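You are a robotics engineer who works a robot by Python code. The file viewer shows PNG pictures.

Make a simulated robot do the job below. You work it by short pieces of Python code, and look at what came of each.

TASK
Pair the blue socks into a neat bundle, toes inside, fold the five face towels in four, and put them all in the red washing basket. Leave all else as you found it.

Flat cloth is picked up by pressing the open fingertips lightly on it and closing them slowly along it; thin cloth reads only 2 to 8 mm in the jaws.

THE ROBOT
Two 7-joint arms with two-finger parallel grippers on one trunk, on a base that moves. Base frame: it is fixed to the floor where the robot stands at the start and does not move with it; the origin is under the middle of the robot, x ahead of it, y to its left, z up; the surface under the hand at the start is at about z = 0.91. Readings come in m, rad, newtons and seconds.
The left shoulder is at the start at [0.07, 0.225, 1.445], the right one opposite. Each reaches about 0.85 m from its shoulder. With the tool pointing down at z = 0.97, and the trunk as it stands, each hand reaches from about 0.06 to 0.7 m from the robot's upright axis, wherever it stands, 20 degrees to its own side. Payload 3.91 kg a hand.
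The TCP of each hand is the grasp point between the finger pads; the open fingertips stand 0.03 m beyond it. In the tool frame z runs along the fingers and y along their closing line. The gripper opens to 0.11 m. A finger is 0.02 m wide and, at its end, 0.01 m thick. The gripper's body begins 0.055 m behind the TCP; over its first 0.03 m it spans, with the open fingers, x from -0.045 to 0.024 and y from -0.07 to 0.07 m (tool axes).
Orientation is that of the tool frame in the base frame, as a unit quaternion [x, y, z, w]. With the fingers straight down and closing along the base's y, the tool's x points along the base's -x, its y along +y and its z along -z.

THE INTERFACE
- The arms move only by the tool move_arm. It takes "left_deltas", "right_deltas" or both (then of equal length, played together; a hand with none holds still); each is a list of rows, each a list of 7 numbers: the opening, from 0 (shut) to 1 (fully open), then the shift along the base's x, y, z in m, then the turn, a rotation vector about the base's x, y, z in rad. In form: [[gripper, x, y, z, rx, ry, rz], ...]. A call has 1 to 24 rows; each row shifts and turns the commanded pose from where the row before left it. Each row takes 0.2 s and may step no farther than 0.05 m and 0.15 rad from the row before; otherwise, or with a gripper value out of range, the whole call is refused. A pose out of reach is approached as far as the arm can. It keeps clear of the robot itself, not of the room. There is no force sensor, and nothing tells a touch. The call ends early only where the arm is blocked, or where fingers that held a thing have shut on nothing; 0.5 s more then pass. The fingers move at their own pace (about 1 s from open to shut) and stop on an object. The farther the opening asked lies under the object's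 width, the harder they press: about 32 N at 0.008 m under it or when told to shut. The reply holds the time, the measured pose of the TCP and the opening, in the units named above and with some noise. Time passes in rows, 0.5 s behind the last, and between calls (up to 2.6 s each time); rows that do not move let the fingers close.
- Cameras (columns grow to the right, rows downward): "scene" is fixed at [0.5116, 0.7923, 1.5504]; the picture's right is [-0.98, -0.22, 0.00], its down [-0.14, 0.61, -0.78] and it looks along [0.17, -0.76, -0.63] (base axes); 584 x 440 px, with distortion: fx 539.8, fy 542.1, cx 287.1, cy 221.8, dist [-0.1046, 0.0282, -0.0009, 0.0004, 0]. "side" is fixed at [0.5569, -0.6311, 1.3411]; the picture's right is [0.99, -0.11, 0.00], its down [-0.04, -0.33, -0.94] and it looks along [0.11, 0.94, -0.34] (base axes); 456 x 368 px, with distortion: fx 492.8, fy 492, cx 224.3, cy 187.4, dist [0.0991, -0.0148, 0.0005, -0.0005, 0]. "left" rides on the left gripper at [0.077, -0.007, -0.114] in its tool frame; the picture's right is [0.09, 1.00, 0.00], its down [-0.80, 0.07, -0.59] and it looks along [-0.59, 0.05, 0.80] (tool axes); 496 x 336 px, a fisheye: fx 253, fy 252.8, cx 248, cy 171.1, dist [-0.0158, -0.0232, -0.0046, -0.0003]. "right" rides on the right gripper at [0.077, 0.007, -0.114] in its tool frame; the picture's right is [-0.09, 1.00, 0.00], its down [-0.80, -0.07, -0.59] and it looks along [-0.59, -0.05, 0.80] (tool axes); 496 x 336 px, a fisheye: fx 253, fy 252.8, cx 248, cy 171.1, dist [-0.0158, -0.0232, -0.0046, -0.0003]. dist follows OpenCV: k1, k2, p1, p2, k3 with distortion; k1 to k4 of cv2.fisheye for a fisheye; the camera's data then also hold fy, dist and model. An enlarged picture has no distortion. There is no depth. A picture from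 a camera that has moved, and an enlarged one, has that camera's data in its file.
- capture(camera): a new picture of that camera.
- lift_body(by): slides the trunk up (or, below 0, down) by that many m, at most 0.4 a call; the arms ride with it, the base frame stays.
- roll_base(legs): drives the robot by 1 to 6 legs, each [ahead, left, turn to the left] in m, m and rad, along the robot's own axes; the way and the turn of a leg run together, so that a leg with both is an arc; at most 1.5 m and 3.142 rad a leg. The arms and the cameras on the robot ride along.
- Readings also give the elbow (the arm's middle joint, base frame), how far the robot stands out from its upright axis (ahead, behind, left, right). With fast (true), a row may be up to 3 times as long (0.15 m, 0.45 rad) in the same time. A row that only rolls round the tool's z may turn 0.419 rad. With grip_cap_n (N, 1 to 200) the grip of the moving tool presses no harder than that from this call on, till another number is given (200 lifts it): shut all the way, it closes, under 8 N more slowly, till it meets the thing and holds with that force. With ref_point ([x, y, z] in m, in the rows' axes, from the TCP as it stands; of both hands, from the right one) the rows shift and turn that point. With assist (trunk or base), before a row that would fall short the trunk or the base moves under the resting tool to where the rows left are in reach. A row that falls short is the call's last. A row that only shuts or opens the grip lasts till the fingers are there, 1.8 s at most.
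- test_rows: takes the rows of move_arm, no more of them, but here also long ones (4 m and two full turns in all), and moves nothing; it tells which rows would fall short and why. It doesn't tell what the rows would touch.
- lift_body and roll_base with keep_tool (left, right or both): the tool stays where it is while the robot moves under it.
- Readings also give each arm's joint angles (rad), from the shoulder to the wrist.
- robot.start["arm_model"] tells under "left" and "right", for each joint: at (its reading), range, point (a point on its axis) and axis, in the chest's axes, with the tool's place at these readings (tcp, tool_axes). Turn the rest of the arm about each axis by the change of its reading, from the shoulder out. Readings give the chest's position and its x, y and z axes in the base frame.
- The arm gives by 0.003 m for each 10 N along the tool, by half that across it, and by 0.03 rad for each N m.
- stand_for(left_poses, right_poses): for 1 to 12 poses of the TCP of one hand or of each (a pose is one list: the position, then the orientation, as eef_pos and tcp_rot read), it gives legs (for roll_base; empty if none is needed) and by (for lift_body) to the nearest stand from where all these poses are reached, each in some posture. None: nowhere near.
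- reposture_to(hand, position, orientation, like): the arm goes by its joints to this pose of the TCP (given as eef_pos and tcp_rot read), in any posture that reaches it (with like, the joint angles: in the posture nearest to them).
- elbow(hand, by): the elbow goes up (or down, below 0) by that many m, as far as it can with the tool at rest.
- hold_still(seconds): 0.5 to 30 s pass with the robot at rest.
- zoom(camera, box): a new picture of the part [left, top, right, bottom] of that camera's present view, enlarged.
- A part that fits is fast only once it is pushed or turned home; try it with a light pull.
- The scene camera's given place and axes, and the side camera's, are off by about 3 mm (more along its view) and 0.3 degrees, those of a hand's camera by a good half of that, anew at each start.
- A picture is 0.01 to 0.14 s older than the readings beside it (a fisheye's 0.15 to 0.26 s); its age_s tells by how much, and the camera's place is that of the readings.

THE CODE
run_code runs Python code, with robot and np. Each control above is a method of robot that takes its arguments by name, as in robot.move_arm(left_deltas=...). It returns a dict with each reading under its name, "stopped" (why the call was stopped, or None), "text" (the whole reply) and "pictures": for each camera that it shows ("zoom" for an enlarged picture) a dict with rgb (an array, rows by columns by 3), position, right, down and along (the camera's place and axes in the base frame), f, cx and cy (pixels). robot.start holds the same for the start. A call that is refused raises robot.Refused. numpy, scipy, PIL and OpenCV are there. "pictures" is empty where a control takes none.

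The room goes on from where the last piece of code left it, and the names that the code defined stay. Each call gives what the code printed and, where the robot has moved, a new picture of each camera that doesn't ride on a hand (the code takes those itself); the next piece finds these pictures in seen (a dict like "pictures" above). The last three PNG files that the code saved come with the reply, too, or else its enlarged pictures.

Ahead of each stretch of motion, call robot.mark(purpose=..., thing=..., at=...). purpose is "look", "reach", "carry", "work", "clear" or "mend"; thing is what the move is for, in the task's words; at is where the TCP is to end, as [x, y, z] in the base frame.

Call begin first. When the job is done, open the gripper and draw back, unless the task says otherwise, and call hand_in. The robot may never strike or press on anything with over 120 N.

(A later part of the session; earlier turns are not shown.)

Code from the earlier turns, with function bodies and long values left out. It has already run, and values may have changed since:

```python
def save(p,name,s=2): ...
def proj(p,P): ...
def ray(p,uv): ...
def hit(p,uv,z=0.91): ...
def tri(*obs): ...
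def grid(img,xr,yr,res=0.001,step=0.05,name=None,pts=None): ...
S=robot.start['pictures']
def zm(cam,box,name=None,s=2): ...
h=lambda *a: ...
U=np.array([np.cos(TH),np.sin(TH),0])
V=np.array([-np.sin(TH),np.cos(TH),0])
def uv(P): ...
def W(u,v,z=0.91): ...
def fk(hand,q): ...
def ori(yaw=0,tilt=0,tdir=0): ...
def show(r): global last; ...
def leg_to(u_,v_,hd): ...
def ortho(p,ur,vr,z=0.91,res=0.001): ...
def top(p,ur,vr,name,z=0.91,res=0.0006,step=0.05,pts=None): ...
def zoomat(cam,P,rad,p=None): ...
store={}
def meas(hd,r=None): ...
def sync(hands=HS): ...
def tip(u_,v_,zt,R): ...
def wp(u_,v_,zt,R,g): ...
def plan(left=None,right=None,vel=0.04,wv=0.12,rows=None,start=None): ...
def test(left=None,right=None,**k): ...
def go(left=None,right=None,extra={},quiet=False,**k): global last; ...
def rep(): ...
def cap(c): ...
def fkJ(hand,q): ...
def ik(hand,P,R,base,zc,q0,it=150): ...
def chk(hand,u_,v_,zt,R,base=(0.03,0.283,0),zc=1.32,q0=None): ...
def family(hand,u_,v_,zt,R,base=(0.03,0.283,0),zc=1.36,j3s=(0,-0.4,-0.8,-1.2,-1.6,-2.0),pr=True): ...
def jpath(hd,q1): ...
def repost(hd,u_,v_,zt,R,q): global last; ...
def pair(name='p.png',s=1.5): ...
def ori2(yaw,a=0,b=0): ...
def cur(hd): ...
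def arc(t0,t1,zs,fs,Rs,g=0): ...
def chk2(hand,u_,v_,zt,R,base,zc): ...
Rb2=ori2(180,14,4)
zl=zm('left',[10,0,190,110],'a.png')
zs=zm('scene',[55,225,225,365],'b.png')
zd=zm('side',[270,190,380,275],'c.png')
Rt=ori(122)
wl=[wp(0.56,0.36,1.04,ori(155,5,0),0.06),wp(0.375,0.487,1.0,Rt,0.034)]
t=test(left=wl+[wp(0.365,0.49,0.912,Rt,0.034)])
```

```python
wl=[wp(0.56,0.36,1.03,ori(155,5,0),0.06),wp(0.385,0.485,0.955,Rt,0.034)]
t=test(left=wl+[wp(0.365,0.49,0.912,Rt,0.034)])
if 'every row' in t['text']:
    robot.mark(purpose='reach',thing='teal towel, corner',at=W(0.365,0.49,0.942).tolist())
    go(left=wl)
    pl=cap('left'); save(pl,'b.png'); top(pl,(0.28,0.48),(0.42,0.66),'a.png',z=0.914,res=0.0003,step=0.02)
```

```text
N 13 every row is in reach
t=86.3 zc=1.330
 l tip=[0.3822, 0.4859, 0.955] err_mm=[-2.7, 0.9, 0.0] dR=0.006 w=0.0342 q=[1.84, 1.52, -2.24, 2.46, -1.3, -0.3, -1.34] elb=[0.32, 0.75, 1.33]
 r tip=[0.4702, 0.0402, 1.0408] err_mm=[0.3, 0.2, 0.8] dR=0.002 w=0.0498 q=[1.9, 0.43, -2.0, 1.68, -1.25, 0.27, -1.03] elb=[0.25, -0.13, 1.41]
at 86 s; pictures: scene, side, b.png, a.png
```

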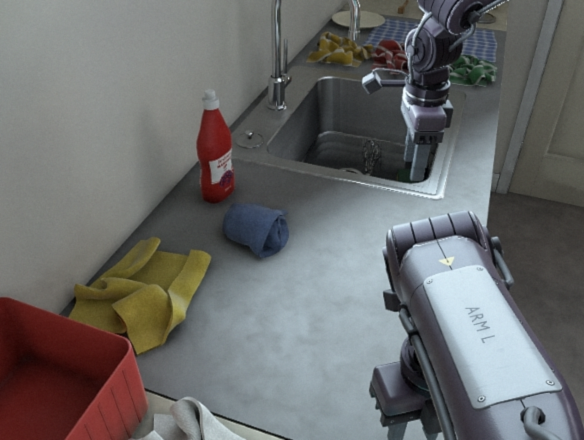

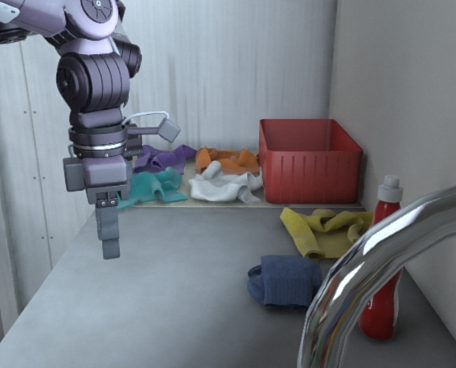

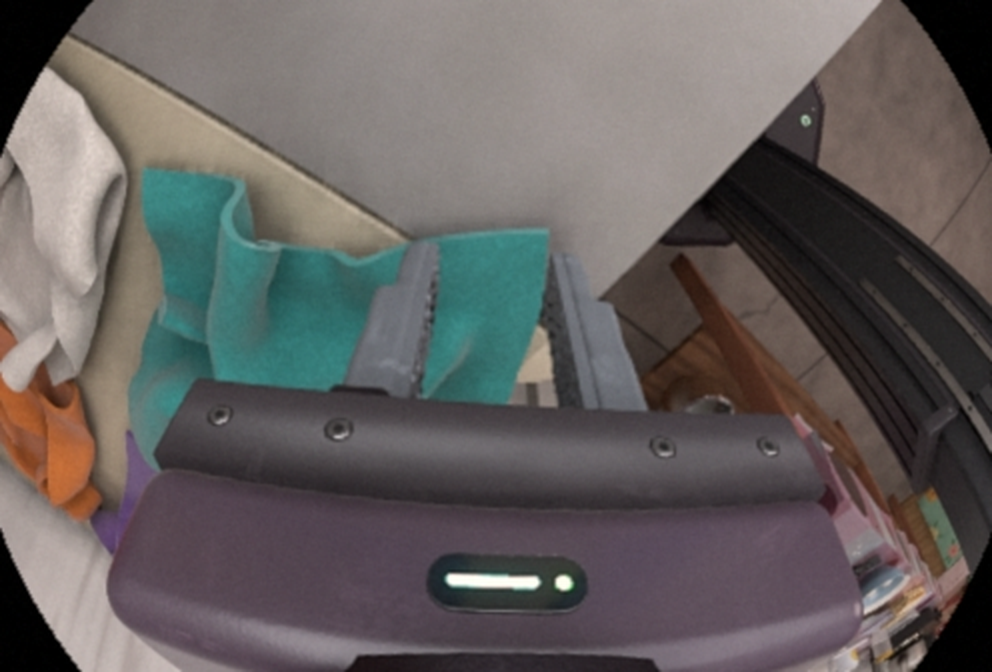

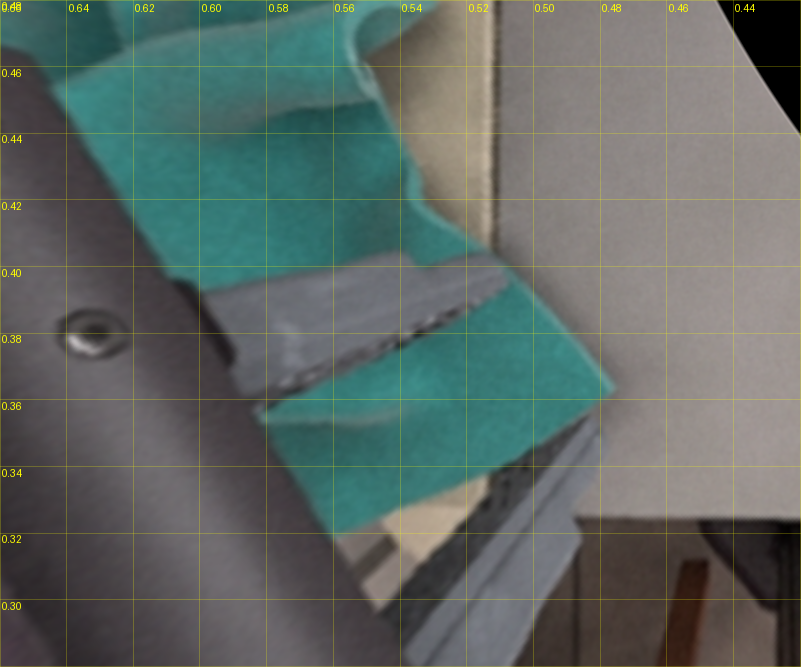

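```python
def unit(a): a=np.asarray(a,float); return a/np.linalg.norm(a)
def sweep(E,n,yaw,a=0,din=0.032,dout=0.008,th=0.003,z0=0.91,press=0.0015,hover=0.02):
    """E: point on the cloth edge, n: inward normal. Returns waypoints hover, press, half, shut"""
    E=np.asarray(E,float); n=unit(n); y=np.array([-np.sin(np.radians(yaw)),np.cos(np.radians(yaw))]); s=np.sign(y@n)
    out=[]; w0=din+dout; lift=0.008*abs(np.sin(np.radians(a)))
    for w,zadd in ((w0,hover),(w0,0),(w0/2+0.002,0),(0.0,0)):
        we=max(w,0.008); b=min(np.degrees(np.arcsin(min(0.5,th/(we+0.01)))),10)
        zc_=z0+(we/2+0.01)*np.sin(np.radians(b))-press+zadd+lift
        c=E+n*(din-max(w,0.006)/2)
        out.append(wp(c[0],c[1],zc_,ori2(yaw,a,s*b),w))
    return out
T1=np.array([0.363,0.476]); e1=unit([-0.48,0.875]); n1=np.array([0.875,0.48])
ws=sweep(T1+0.02*e1,n1,119)
go(left=ws+[ws[-1]],rows=[2,2,3,4,1])
pl=cap('left'); save(pl,'b.png'); p=zm('left',[190,70,310,190],'a.png',1)
```

```text
t=88.9 zc=1.330
 l tip=[0.3762, 0.5077, 0.9123] err_mm=[-2.5, 0.4, 1.5] dR=0.009 w=0.0069 q=[1.67, 1.52, -2.34, 2.46, -1.11, -0.66, -1.48] elb=[0.31, 0.76, 1.32]
 r tip=[0.4699, 0.0402, 1.0409] err_mm=[-0.1, 0.2, 0.9] dR=0.001 w=0.0498 q=[1.91, 0.42, -2.0, 1.68, -1.25, 0.27, -1.03] elb=[0.25, -0.13, 1.42]
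at 89 s; pictures: scene, side, b.png, a.png
```

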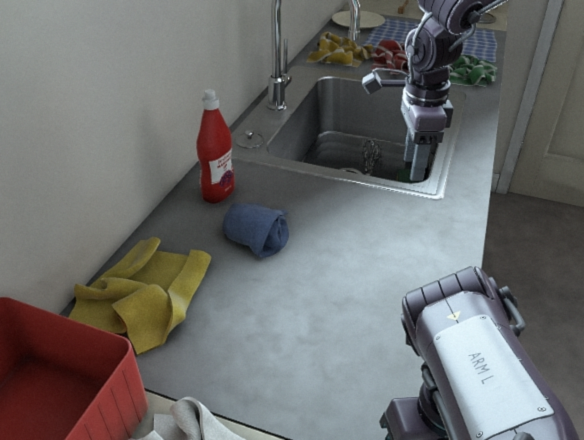

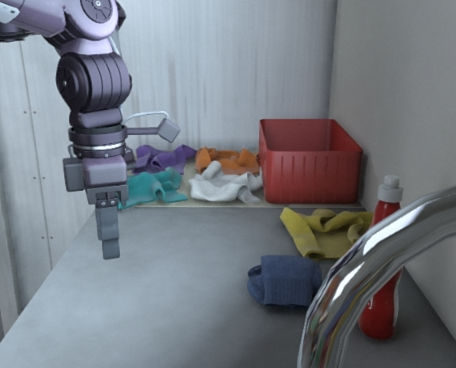

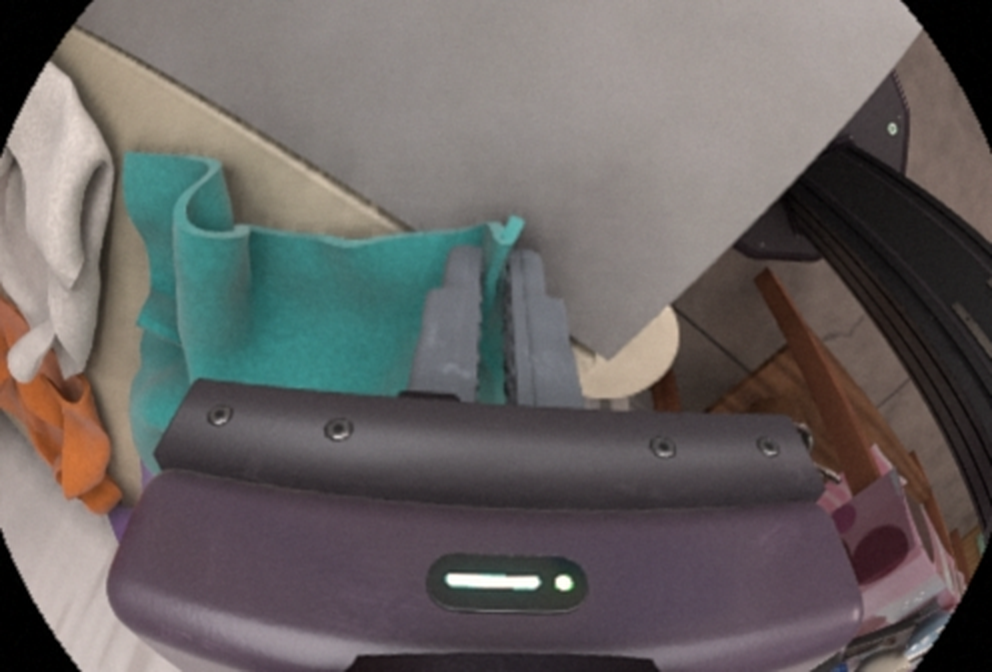

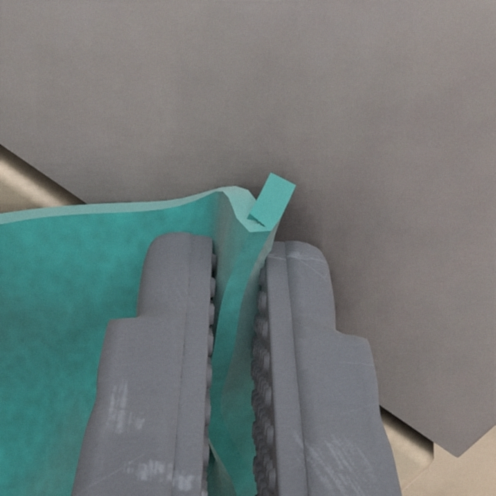

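```python
for zt,uu,a_ in ((1.30,0.55,0),(1.30,0.62,0),(1.27,0.55,0),(1.30,0.58,-15)):
    wl=[wp(0.41,0.46,0.96,ori2(130,0,-5),0),wp(0.50,0.38,1.10,ori(200),0),wp(uu,0.35,zt,ori2(270,a_,0),0)]
    test(left=wl)
```

```text
N 23 every row is in reach
N 23 every row is in reach
N 23 every row is in reach
N 23 every row is in reach
at 89 s; pictures: scene, side
```

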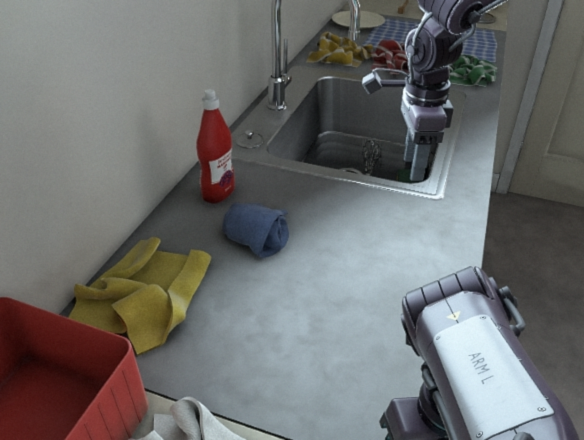

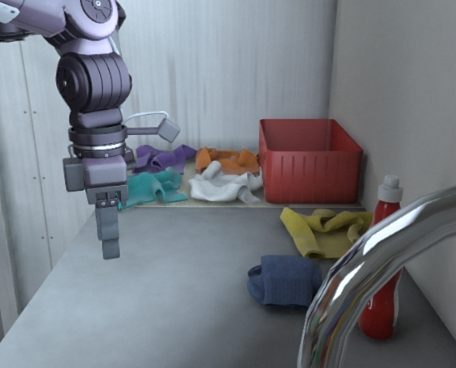

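```python
print('tap base',uv(hit(S['scene'],(279,108),0.915)))
for zz in (1.1,1.15,1.2,1.25): print(zz,uv(hit(S['scene'],(355,36),zz)))
wl=[wp(0.41,0.46,0.96,ori2(130,0,-5),0),wp(0.49,0.39,1.10,ori(200),0),wp(0.53,0.36,1.31,ori2(270,0,0),0)]
for a_ in (85,70,55):
  for yw in (270,250):
    wr=[wp(0.475,0.05,1.04,ori2(207,5,0),0.05),wp(0.49,0.09,1.05,ori2(235,a_/2,0),0.05),wp(0.51,0.14,1.06,ori2(yw,a_,0),0.05)]
    print(a_,yw); test(left=wl,right=wr)
```

```text
tap base [ 0.853 -0.318  0.915]
1.1 [ 0.685 -0.386  1.1  ]
1.15 [ 0.655 -0.249  1.15 ]
1.2 [ 0.624 -0.112  1.2  ]
1.25 [0.594 0.025 1.25 ]
85 270
N 23 every row is in reach
85 250
N 23 every row is in reach
70 270
N 23 every row is in reach
70 250
N 23 every row is in reach
55 270
N 23 every row is in reach
55 250
N 23 every row is in reach
at 89 s; pictures: scene, side
```

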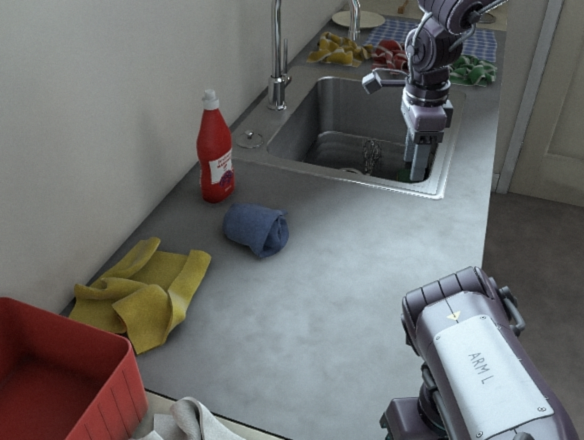

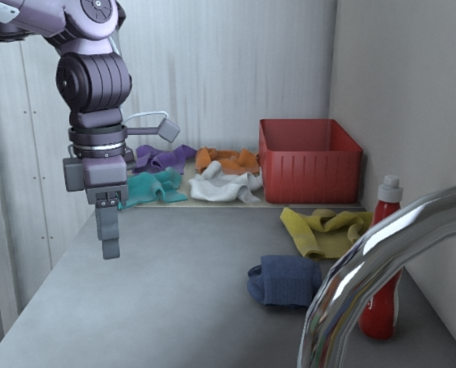

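```python
robot.mark(purpose='carry',thing='teal towel, hang it over the work area',at=W(0.53,0.36,1.34).tolist())
go(left=wl)
ps=zm('side',[60,0,300,260],'a.png')
pc=zm('scene',[250,120,560,440],'b.png')
pl,pr=pair('c.png')
```

```text
t=94.7 zc=1.330
 l tip=[0.5297, 0.3591, 1.3088] err_mm=[-0.3, -0.8, -1.2] dR=0.005 w=0.0054 q=[2.83, 0.53, -2.41, 1.77, -1.44, 0.96, 1.19] elb=[0.32, 0.59, 1.58]
 r tip=[0.4702, 0.0398, 1.0408] err_mm=[0.2, -0.2, 0.8] dR=0.001 w=0.0498 q=[1.91, 0.43, -2.0, 1.69, -1.25, 0.27, -1.03] elb=[0.25, -0.13, 1.42]
at 96 s; pictures: scene, side, a.png, b.png, c.png
```

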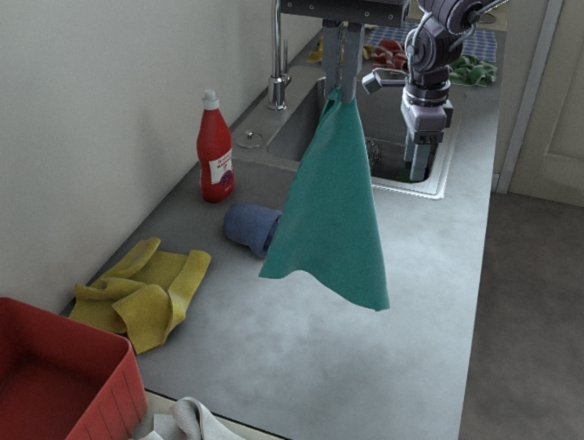

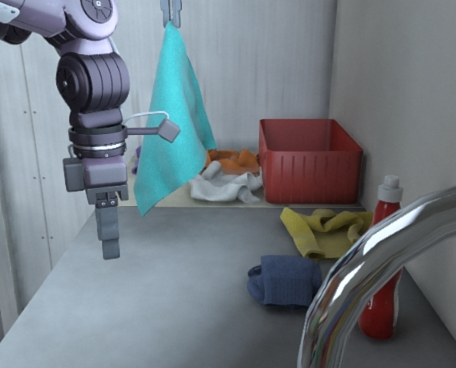

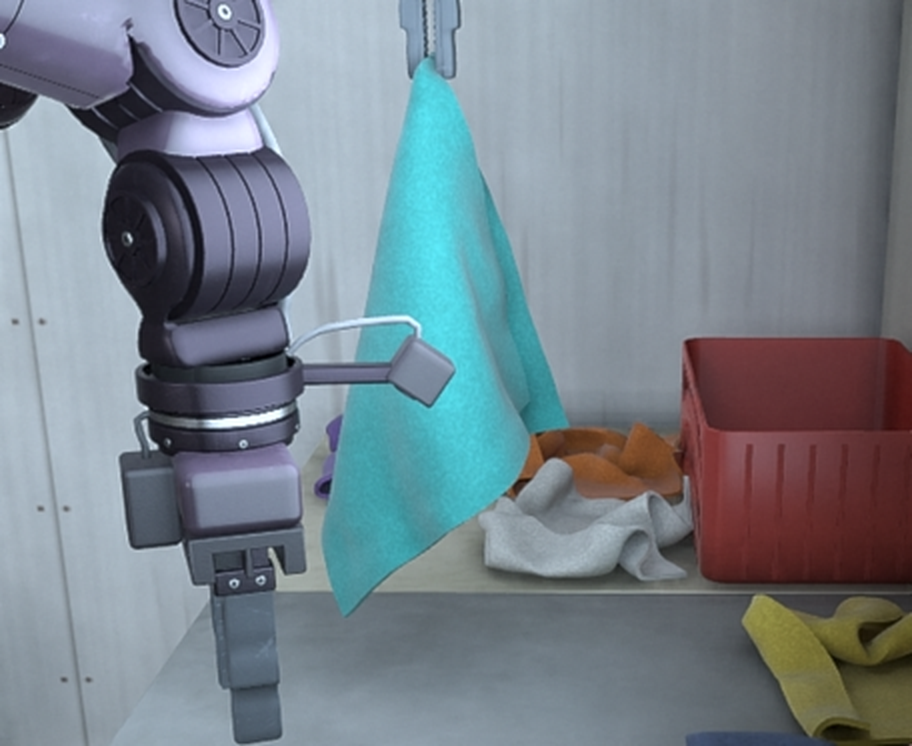

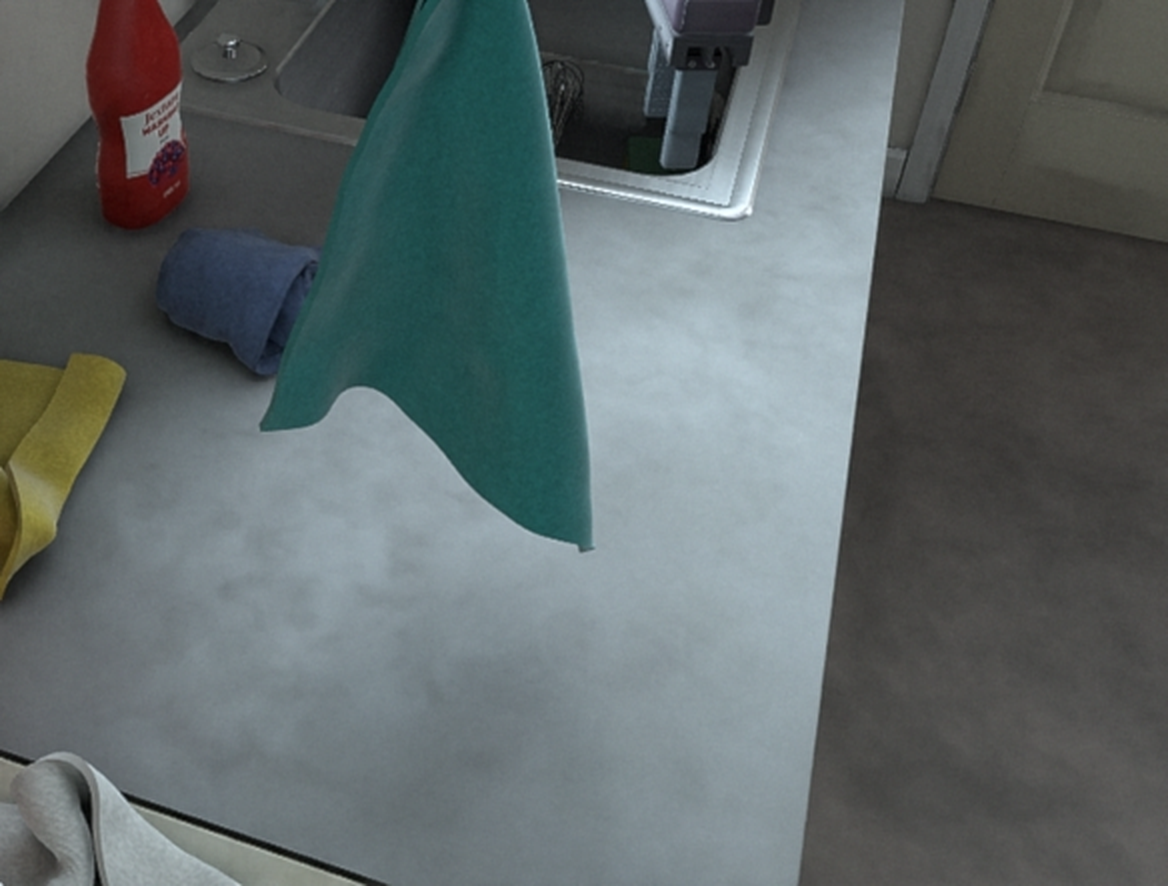

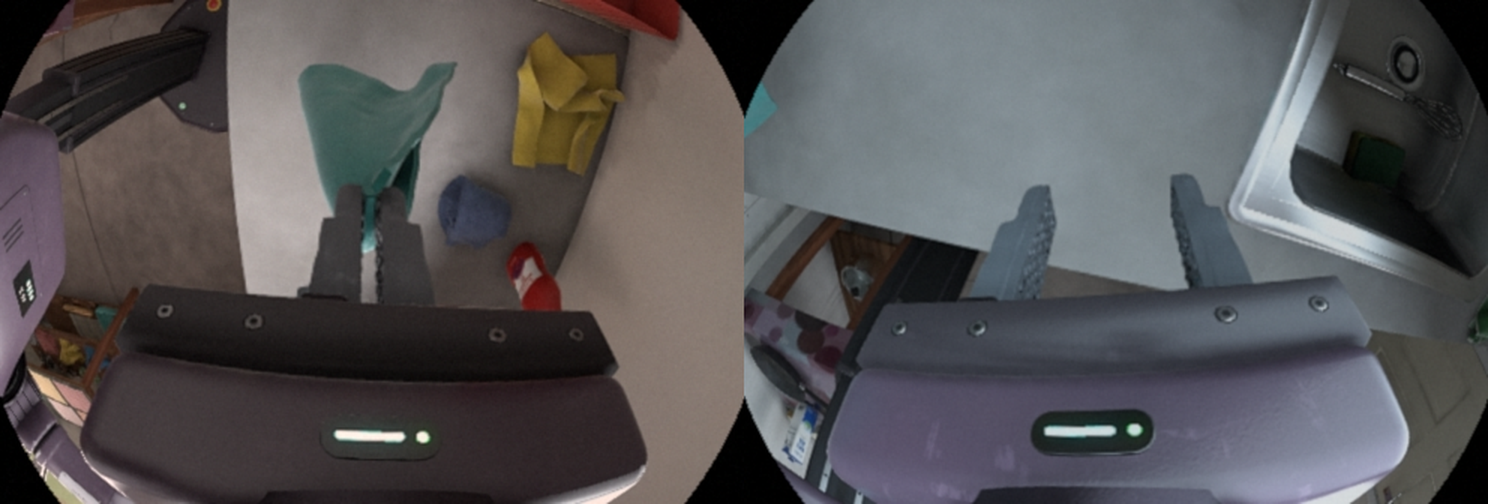

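```python
D,e=tri((ps,h(566,428)),(pc,h(262,428))); print('D',uv(D),e,np.linalg.norm(D-W(*cur('left'))))
C,e=tri((ps,h(346,615)),(pc,h(588,549))); print('C',uv(C),e,np.linalg.norm(C-W(*cur('left'))),np.linalg.norm(C-D))
zl=zm('left',[180,25,320,175],'a.png')
zs=zm('side',[140,20,240,220],'b.png')
zc_=zm('scene',[250,70,400,320],'c.png')
```

```text
D [0.607 0.408 1.075] [0.003949094637642317, 0.0039490946376421025] 0.2523409902947964
C [0.458 0.333 0.965] [0.004807340963742659, 0.004807340963742739] 0.35372801021257444 0.1999563977604542
at 98 s; pictures: a.png, b.png, c.png
```

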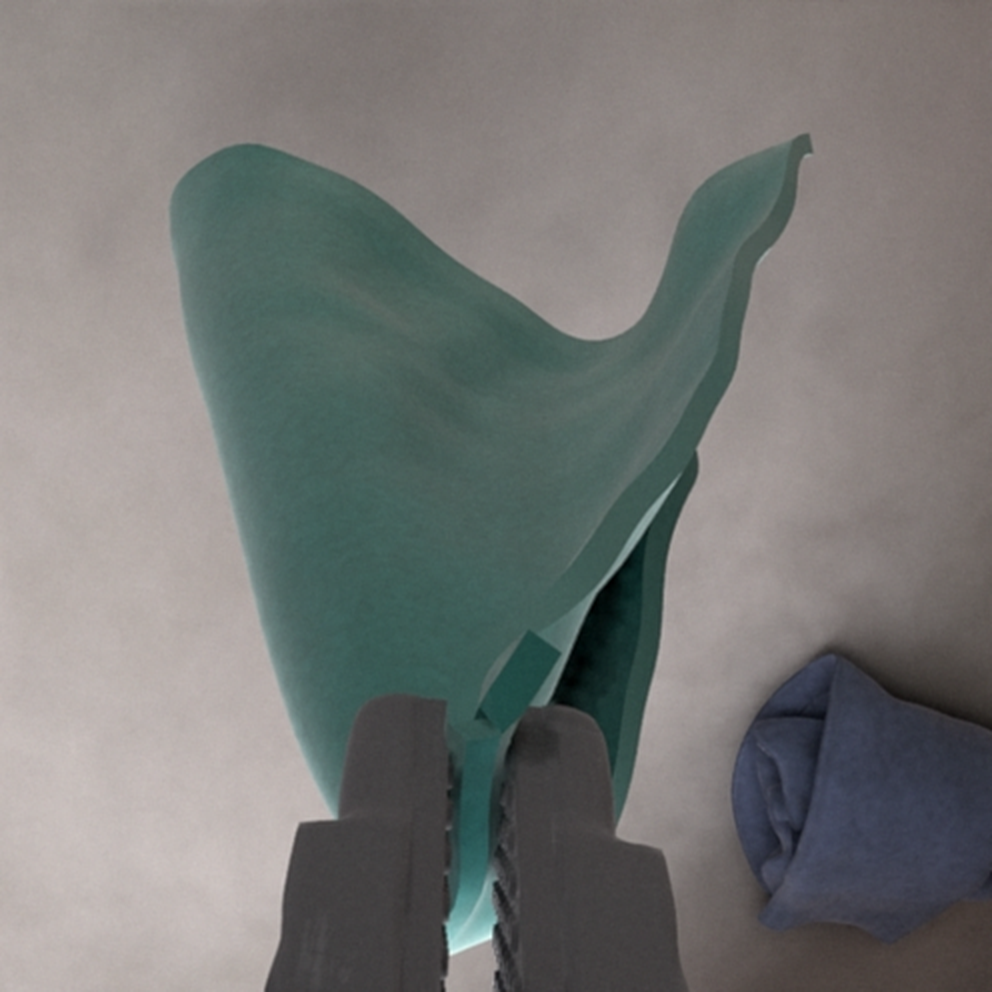

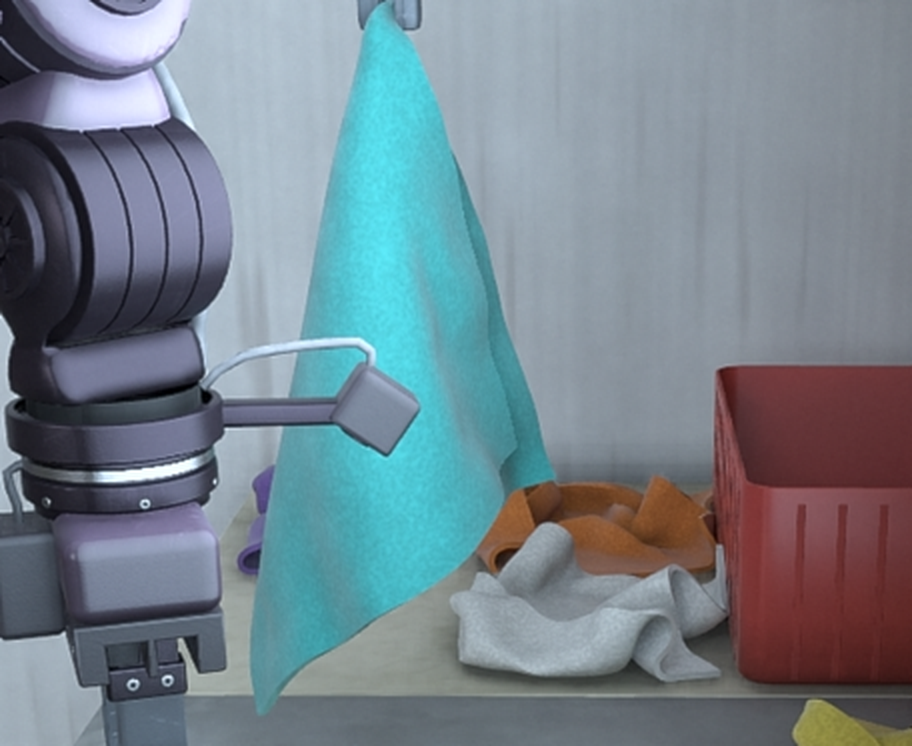

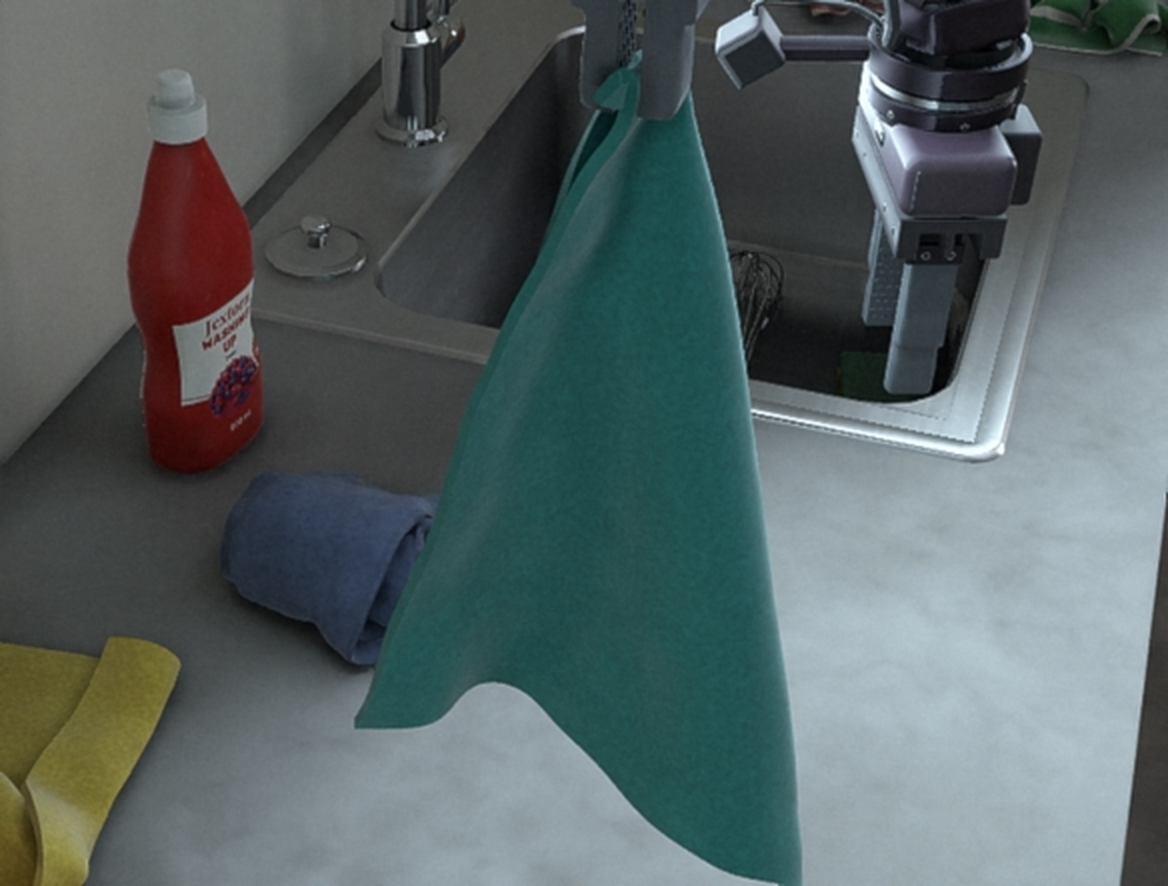

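```python
wl=[wp(0.55,0.38,1.31,ori2(225,25,0),0),wp(0.57,0.39,1.31,ori2(180,45,0),0)]
t=test(left=wl)
if 'every row' in t['text']:
    robot.mark(purpose='work',thing='teal towel, offer its next corner',at=W(0.55,0.39,1.33).tolist())
    go(left=wl,wv=0.11)
    ps=zm('side',[100,0,300,240],'a.png')
    pc=zm('scene',[200,70,420,330],'b.png')
    zl=zm('left',[150,0,350,200],'c.png')
```

```text
N 15 every row is in reach
t=101.3 zc=1.330
 l tip=[0.5697, 0.3892, 1.3087] err_mm=[-0.4, -0.6, -1.3] dR=0.008 w=0.0054 q=[2.98, 0.85, -2.29, 2.35, -1.38, 0.11, 0.02] elb=[0.3, 0.67, 1.53]
 r tip=[0.4701, 0.04, 1.0409] err_mm=[0.1, -0.0, 0.9] dR=0.001 w=0.0498 q=[1.91, 0.43, -2.0, 1.68, -1.25, 0.27, -1.03] elb=[0.25, -0.13, 1.42]
at 102 s; pictures: scene, side, a.png, b.png, c.png
```

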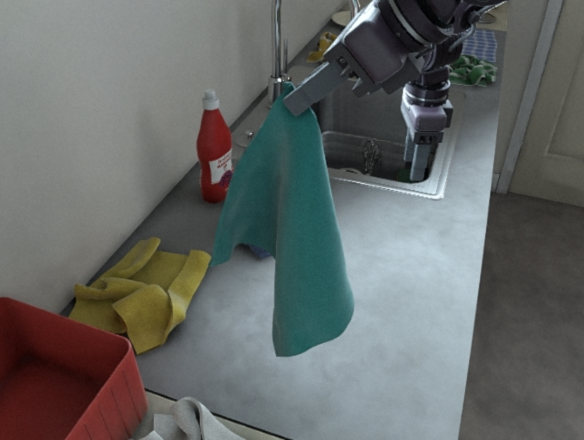

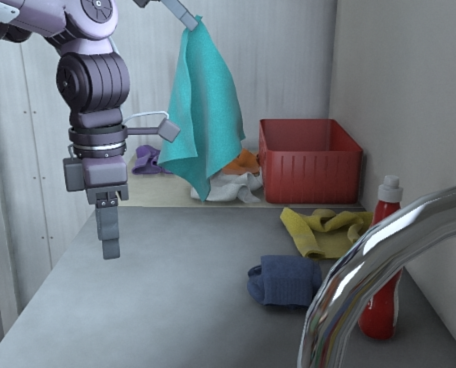

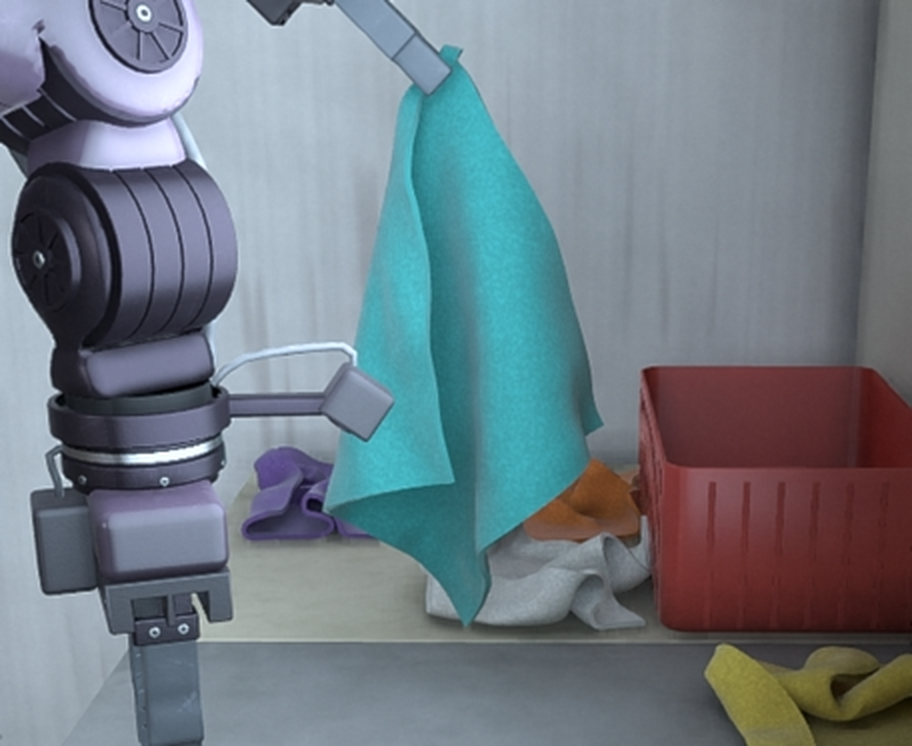

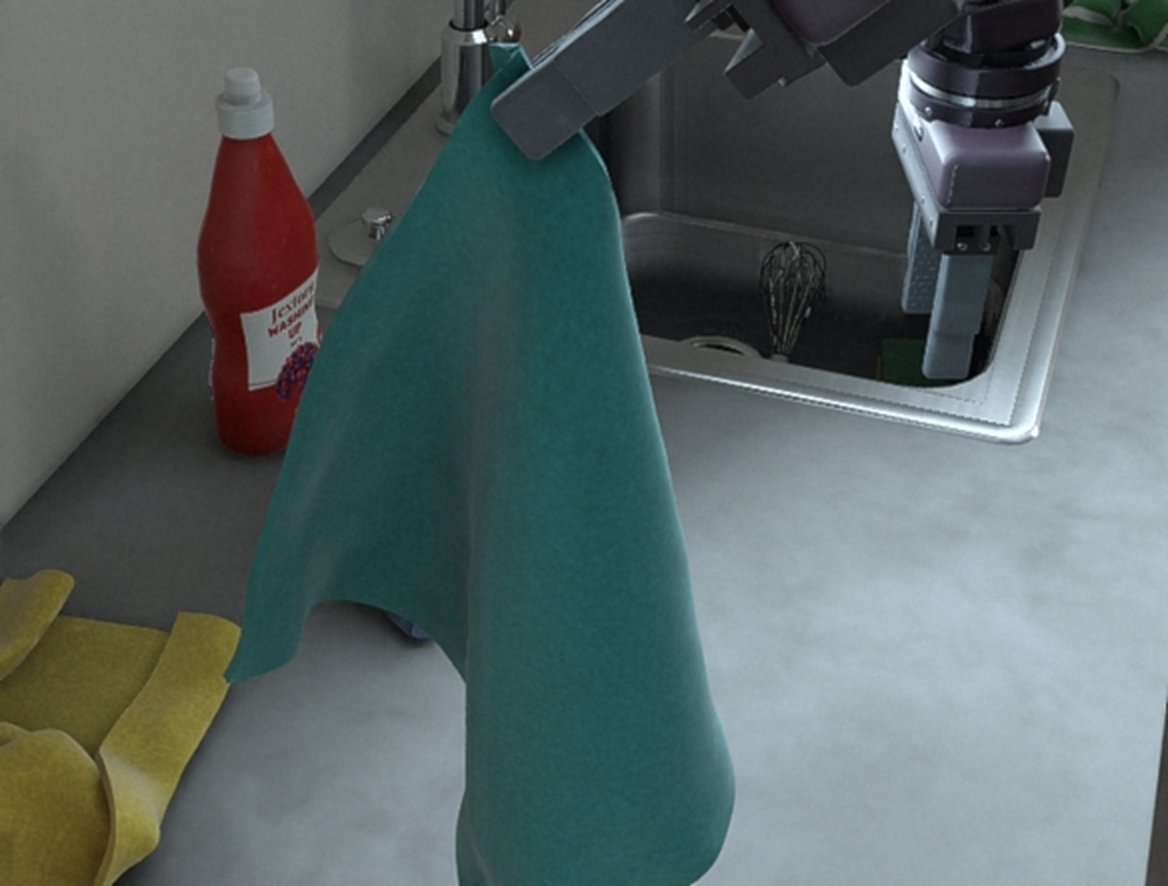

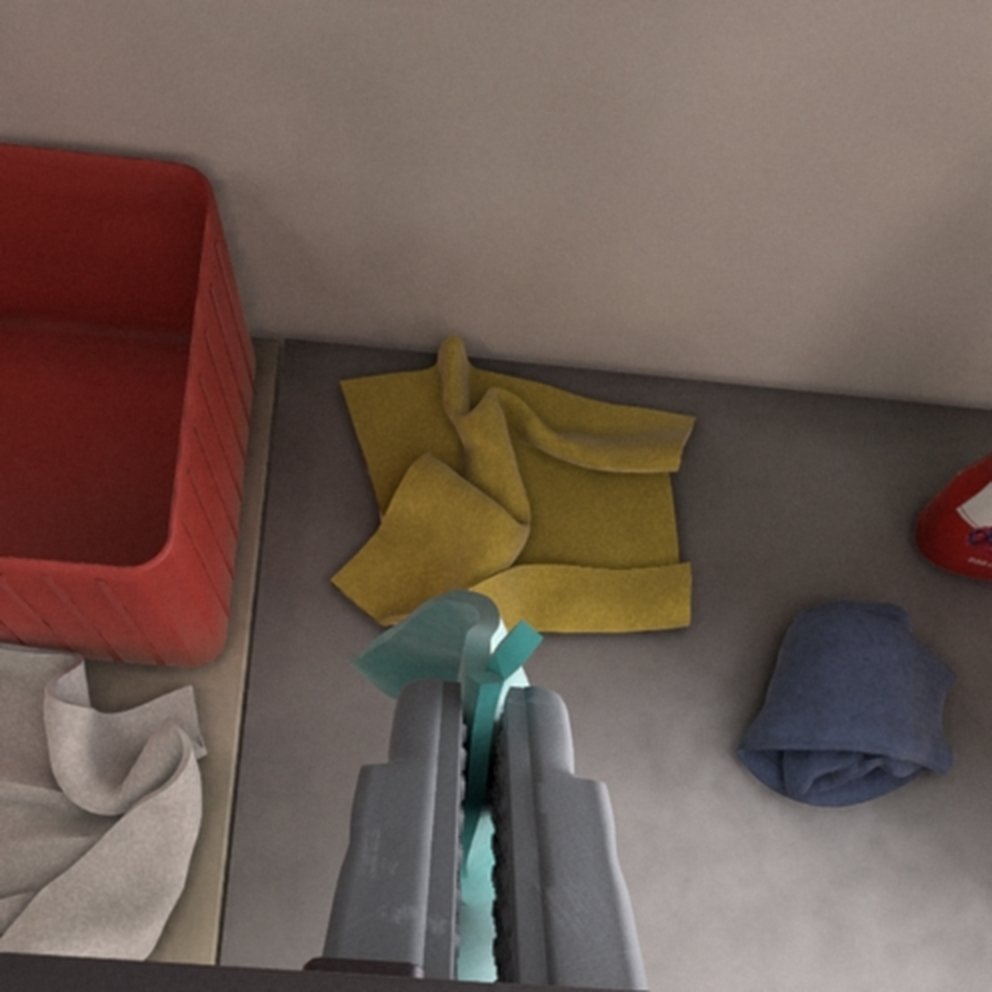

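```python
d=ray(ps,h(453,483))[0]
for vv in (0.30,0.33,0.36,0.39):
    t=(vv-ps['position']@V)/(d@V); P=ps['position']+t*d; print(uv(P),np.linalg.norm(P-W(*cur('left'))))
wr=[wp(0.49,0.10,1.05,ori2(232,38,0),0.05),wp(0.525,0.21,1.055,ori2(262,75,0),0.05)]
t=test(right=wr)
if 'every row' in t['text']:
    robot.mark(purpose='reach',thing='teal towel, second corner',at=W(0.56,0.32,1.07).tolist())
    go(right=wr)
    ps=zm('side',[100,0,300,240],'a.png')
    pr=cap('right'); save(pr,'b.png')
```

```text
[0.578 0.3   1.094] 0.23411776487207905
[0.576 0.33  1.085] 0.2325730711463825
[0.574 0.36  1.077] 0.2352126522379062
[0.572 0.39  1.068] 0.24189957188818634
N 15 every row is in reach
t=109.3 zc=1.330
 l tip=[0.5692, 0.3891, 1.3087] err_mm=[-0.8, -0.8, -1.3] dR=0.005 w=0.0054 q=[2.98, 0.85, -2.29, 2.35, -1.38, 0.11, 0.02] elb=[0.3, 0.67, 1.53]
 r tip=[0.5259, 0.2088, 1.0554] err_mm=[0.9, -1.3, 0.3] dR=0.003 w=0.0498 q=[1.37, 0.6, -1.88, 1.49, -0.09, 0.79, -2.05] elb=[0.22, -0.17, 1.27]
at 110 s; pictures: scene, side, a.png, b.png
```

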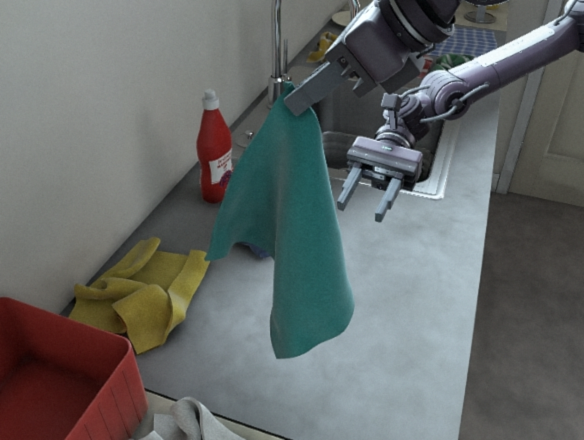

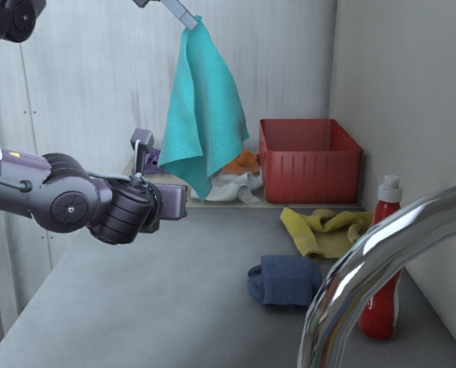

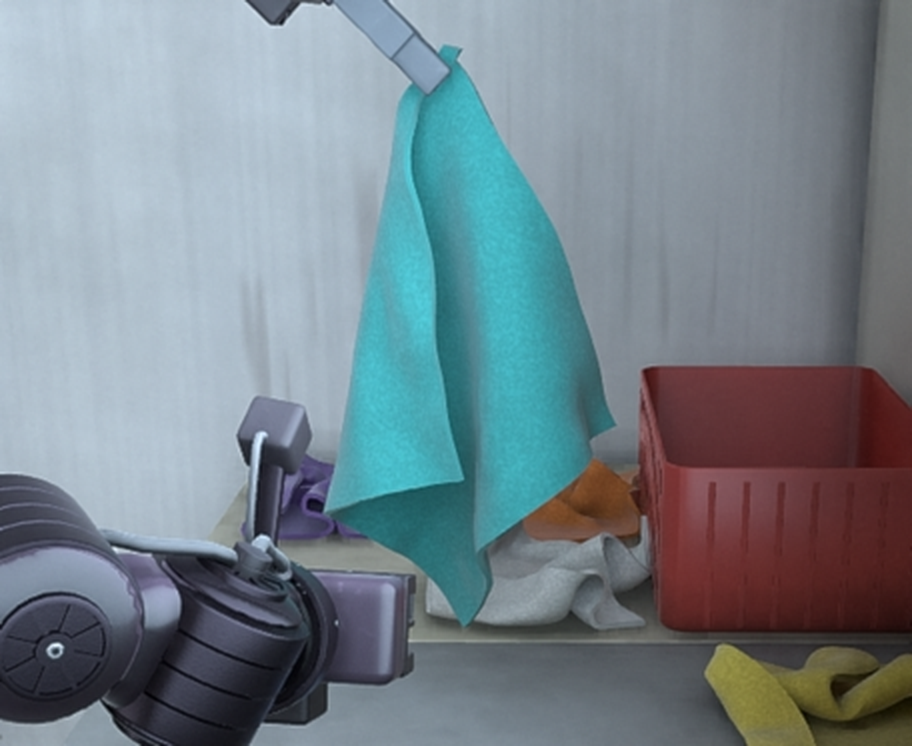

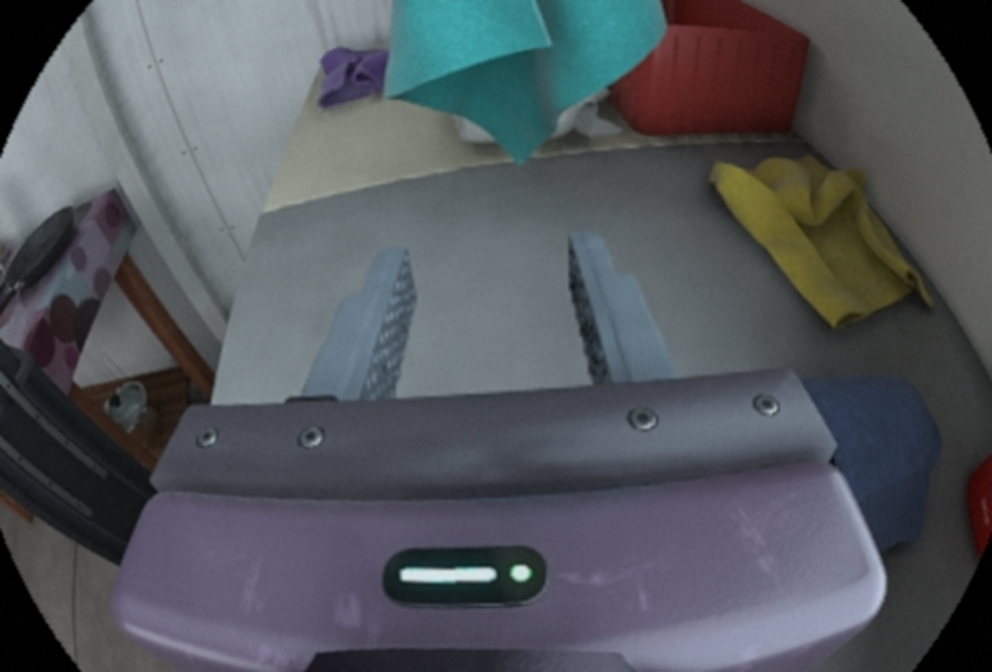

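```python
A=W(*cur('left'))
B,e=tri((ps,h(462,481)),(pr,h(551,43))); print('B',uv(B),e,np.linalg.norm(B-A))
K,e=tri((ps,h(328,512)),(pr,h(386,95))); print('K',uv(K),e,np.linalg.norm(K-A),np.linalg.norm(K-B))
C,e=tri((ps,h(466,626)),(pr,h(521,163))); print('C',uv(C),e,np.linalg.norm(C-A))
pc=cap('scene'); print(uv(tri((ps,h(466,626)),(pc,(278,359)))[0]))
zr=zm('right',[170,0,350,110],'c.png')
```

```text
B [0.581 0.348 1.083] [0.0010325463282689505, 0.001032546328268714] 0.23154709456838266
K [0.483 0.442 1.032] [0.0014967669566602695, 0.001496766956660345] 0.29604262986518526 0.14442427819501988
C [0.576 0.446 0.948] [0.00012065621082577298, 0.00012065621082588803] 0.3658623430185451
[0.576 0.432 0.953]
at 112 s; pictures: c.png
```

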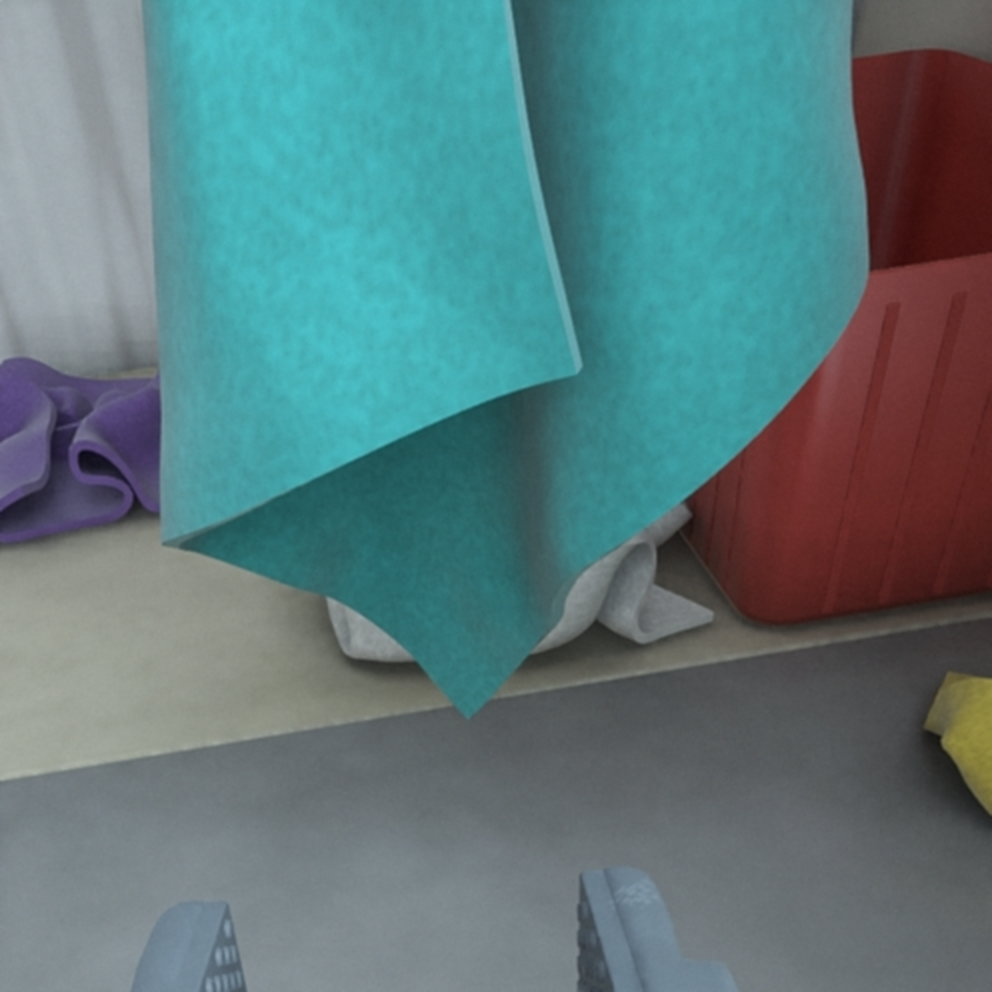

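```python
def wpP(Pt,R,g): return (Pt-0.03*R[:,2],R,g)
Bp=W(0.581,0.342,1.083)
for yw in (288,282,275):
    Rg=ori2(yw,75,0); side_=Rg[:,1]*np.sign(Rg[:,1]@U)
    Pg=Bp+0.023*Rg[:,2]+0.017*Rg[:,0]-0.009*side_
    wr=[wpP(Pg-0.055*Rg[:,2],Rg,0.048),wpP(Pg,Rg,0.048)]
    t=test(right=wr)
    if 'every row' in t['text']:
        go(right=wr,vel=[0.03,0.015])
        ps=zm('side',[130,90,270,230],'a.png')
        zr=zm('right',[150,20,350,220],'c.png'); break
```

```text
N 6 every row is in reach
t=115.2 zc=1.330
 l tip=[0.5694, 0.3898, 1.3086] err_mm=[-0.6, -0.1, -1.4] dR=0.005 w=0.0054 q=[2.98, 0.85, -2.29, 2.35, -1.38, 0.11, 0.02] elb=[0.3, 0.67, 1.54]
 r tip=[0.564, 0.3642, 1.0936] err_mm=[-0.1, -0.3, 0.2] dR=0.004 w=0.0468 q=[1.42, -0.12, -1.93, 0.75, -0.13, 1.29, -1.99] elb=[0.32, 0.01, 1.28]
at 116 s; pictures: scene, side, a.png, c.png
```

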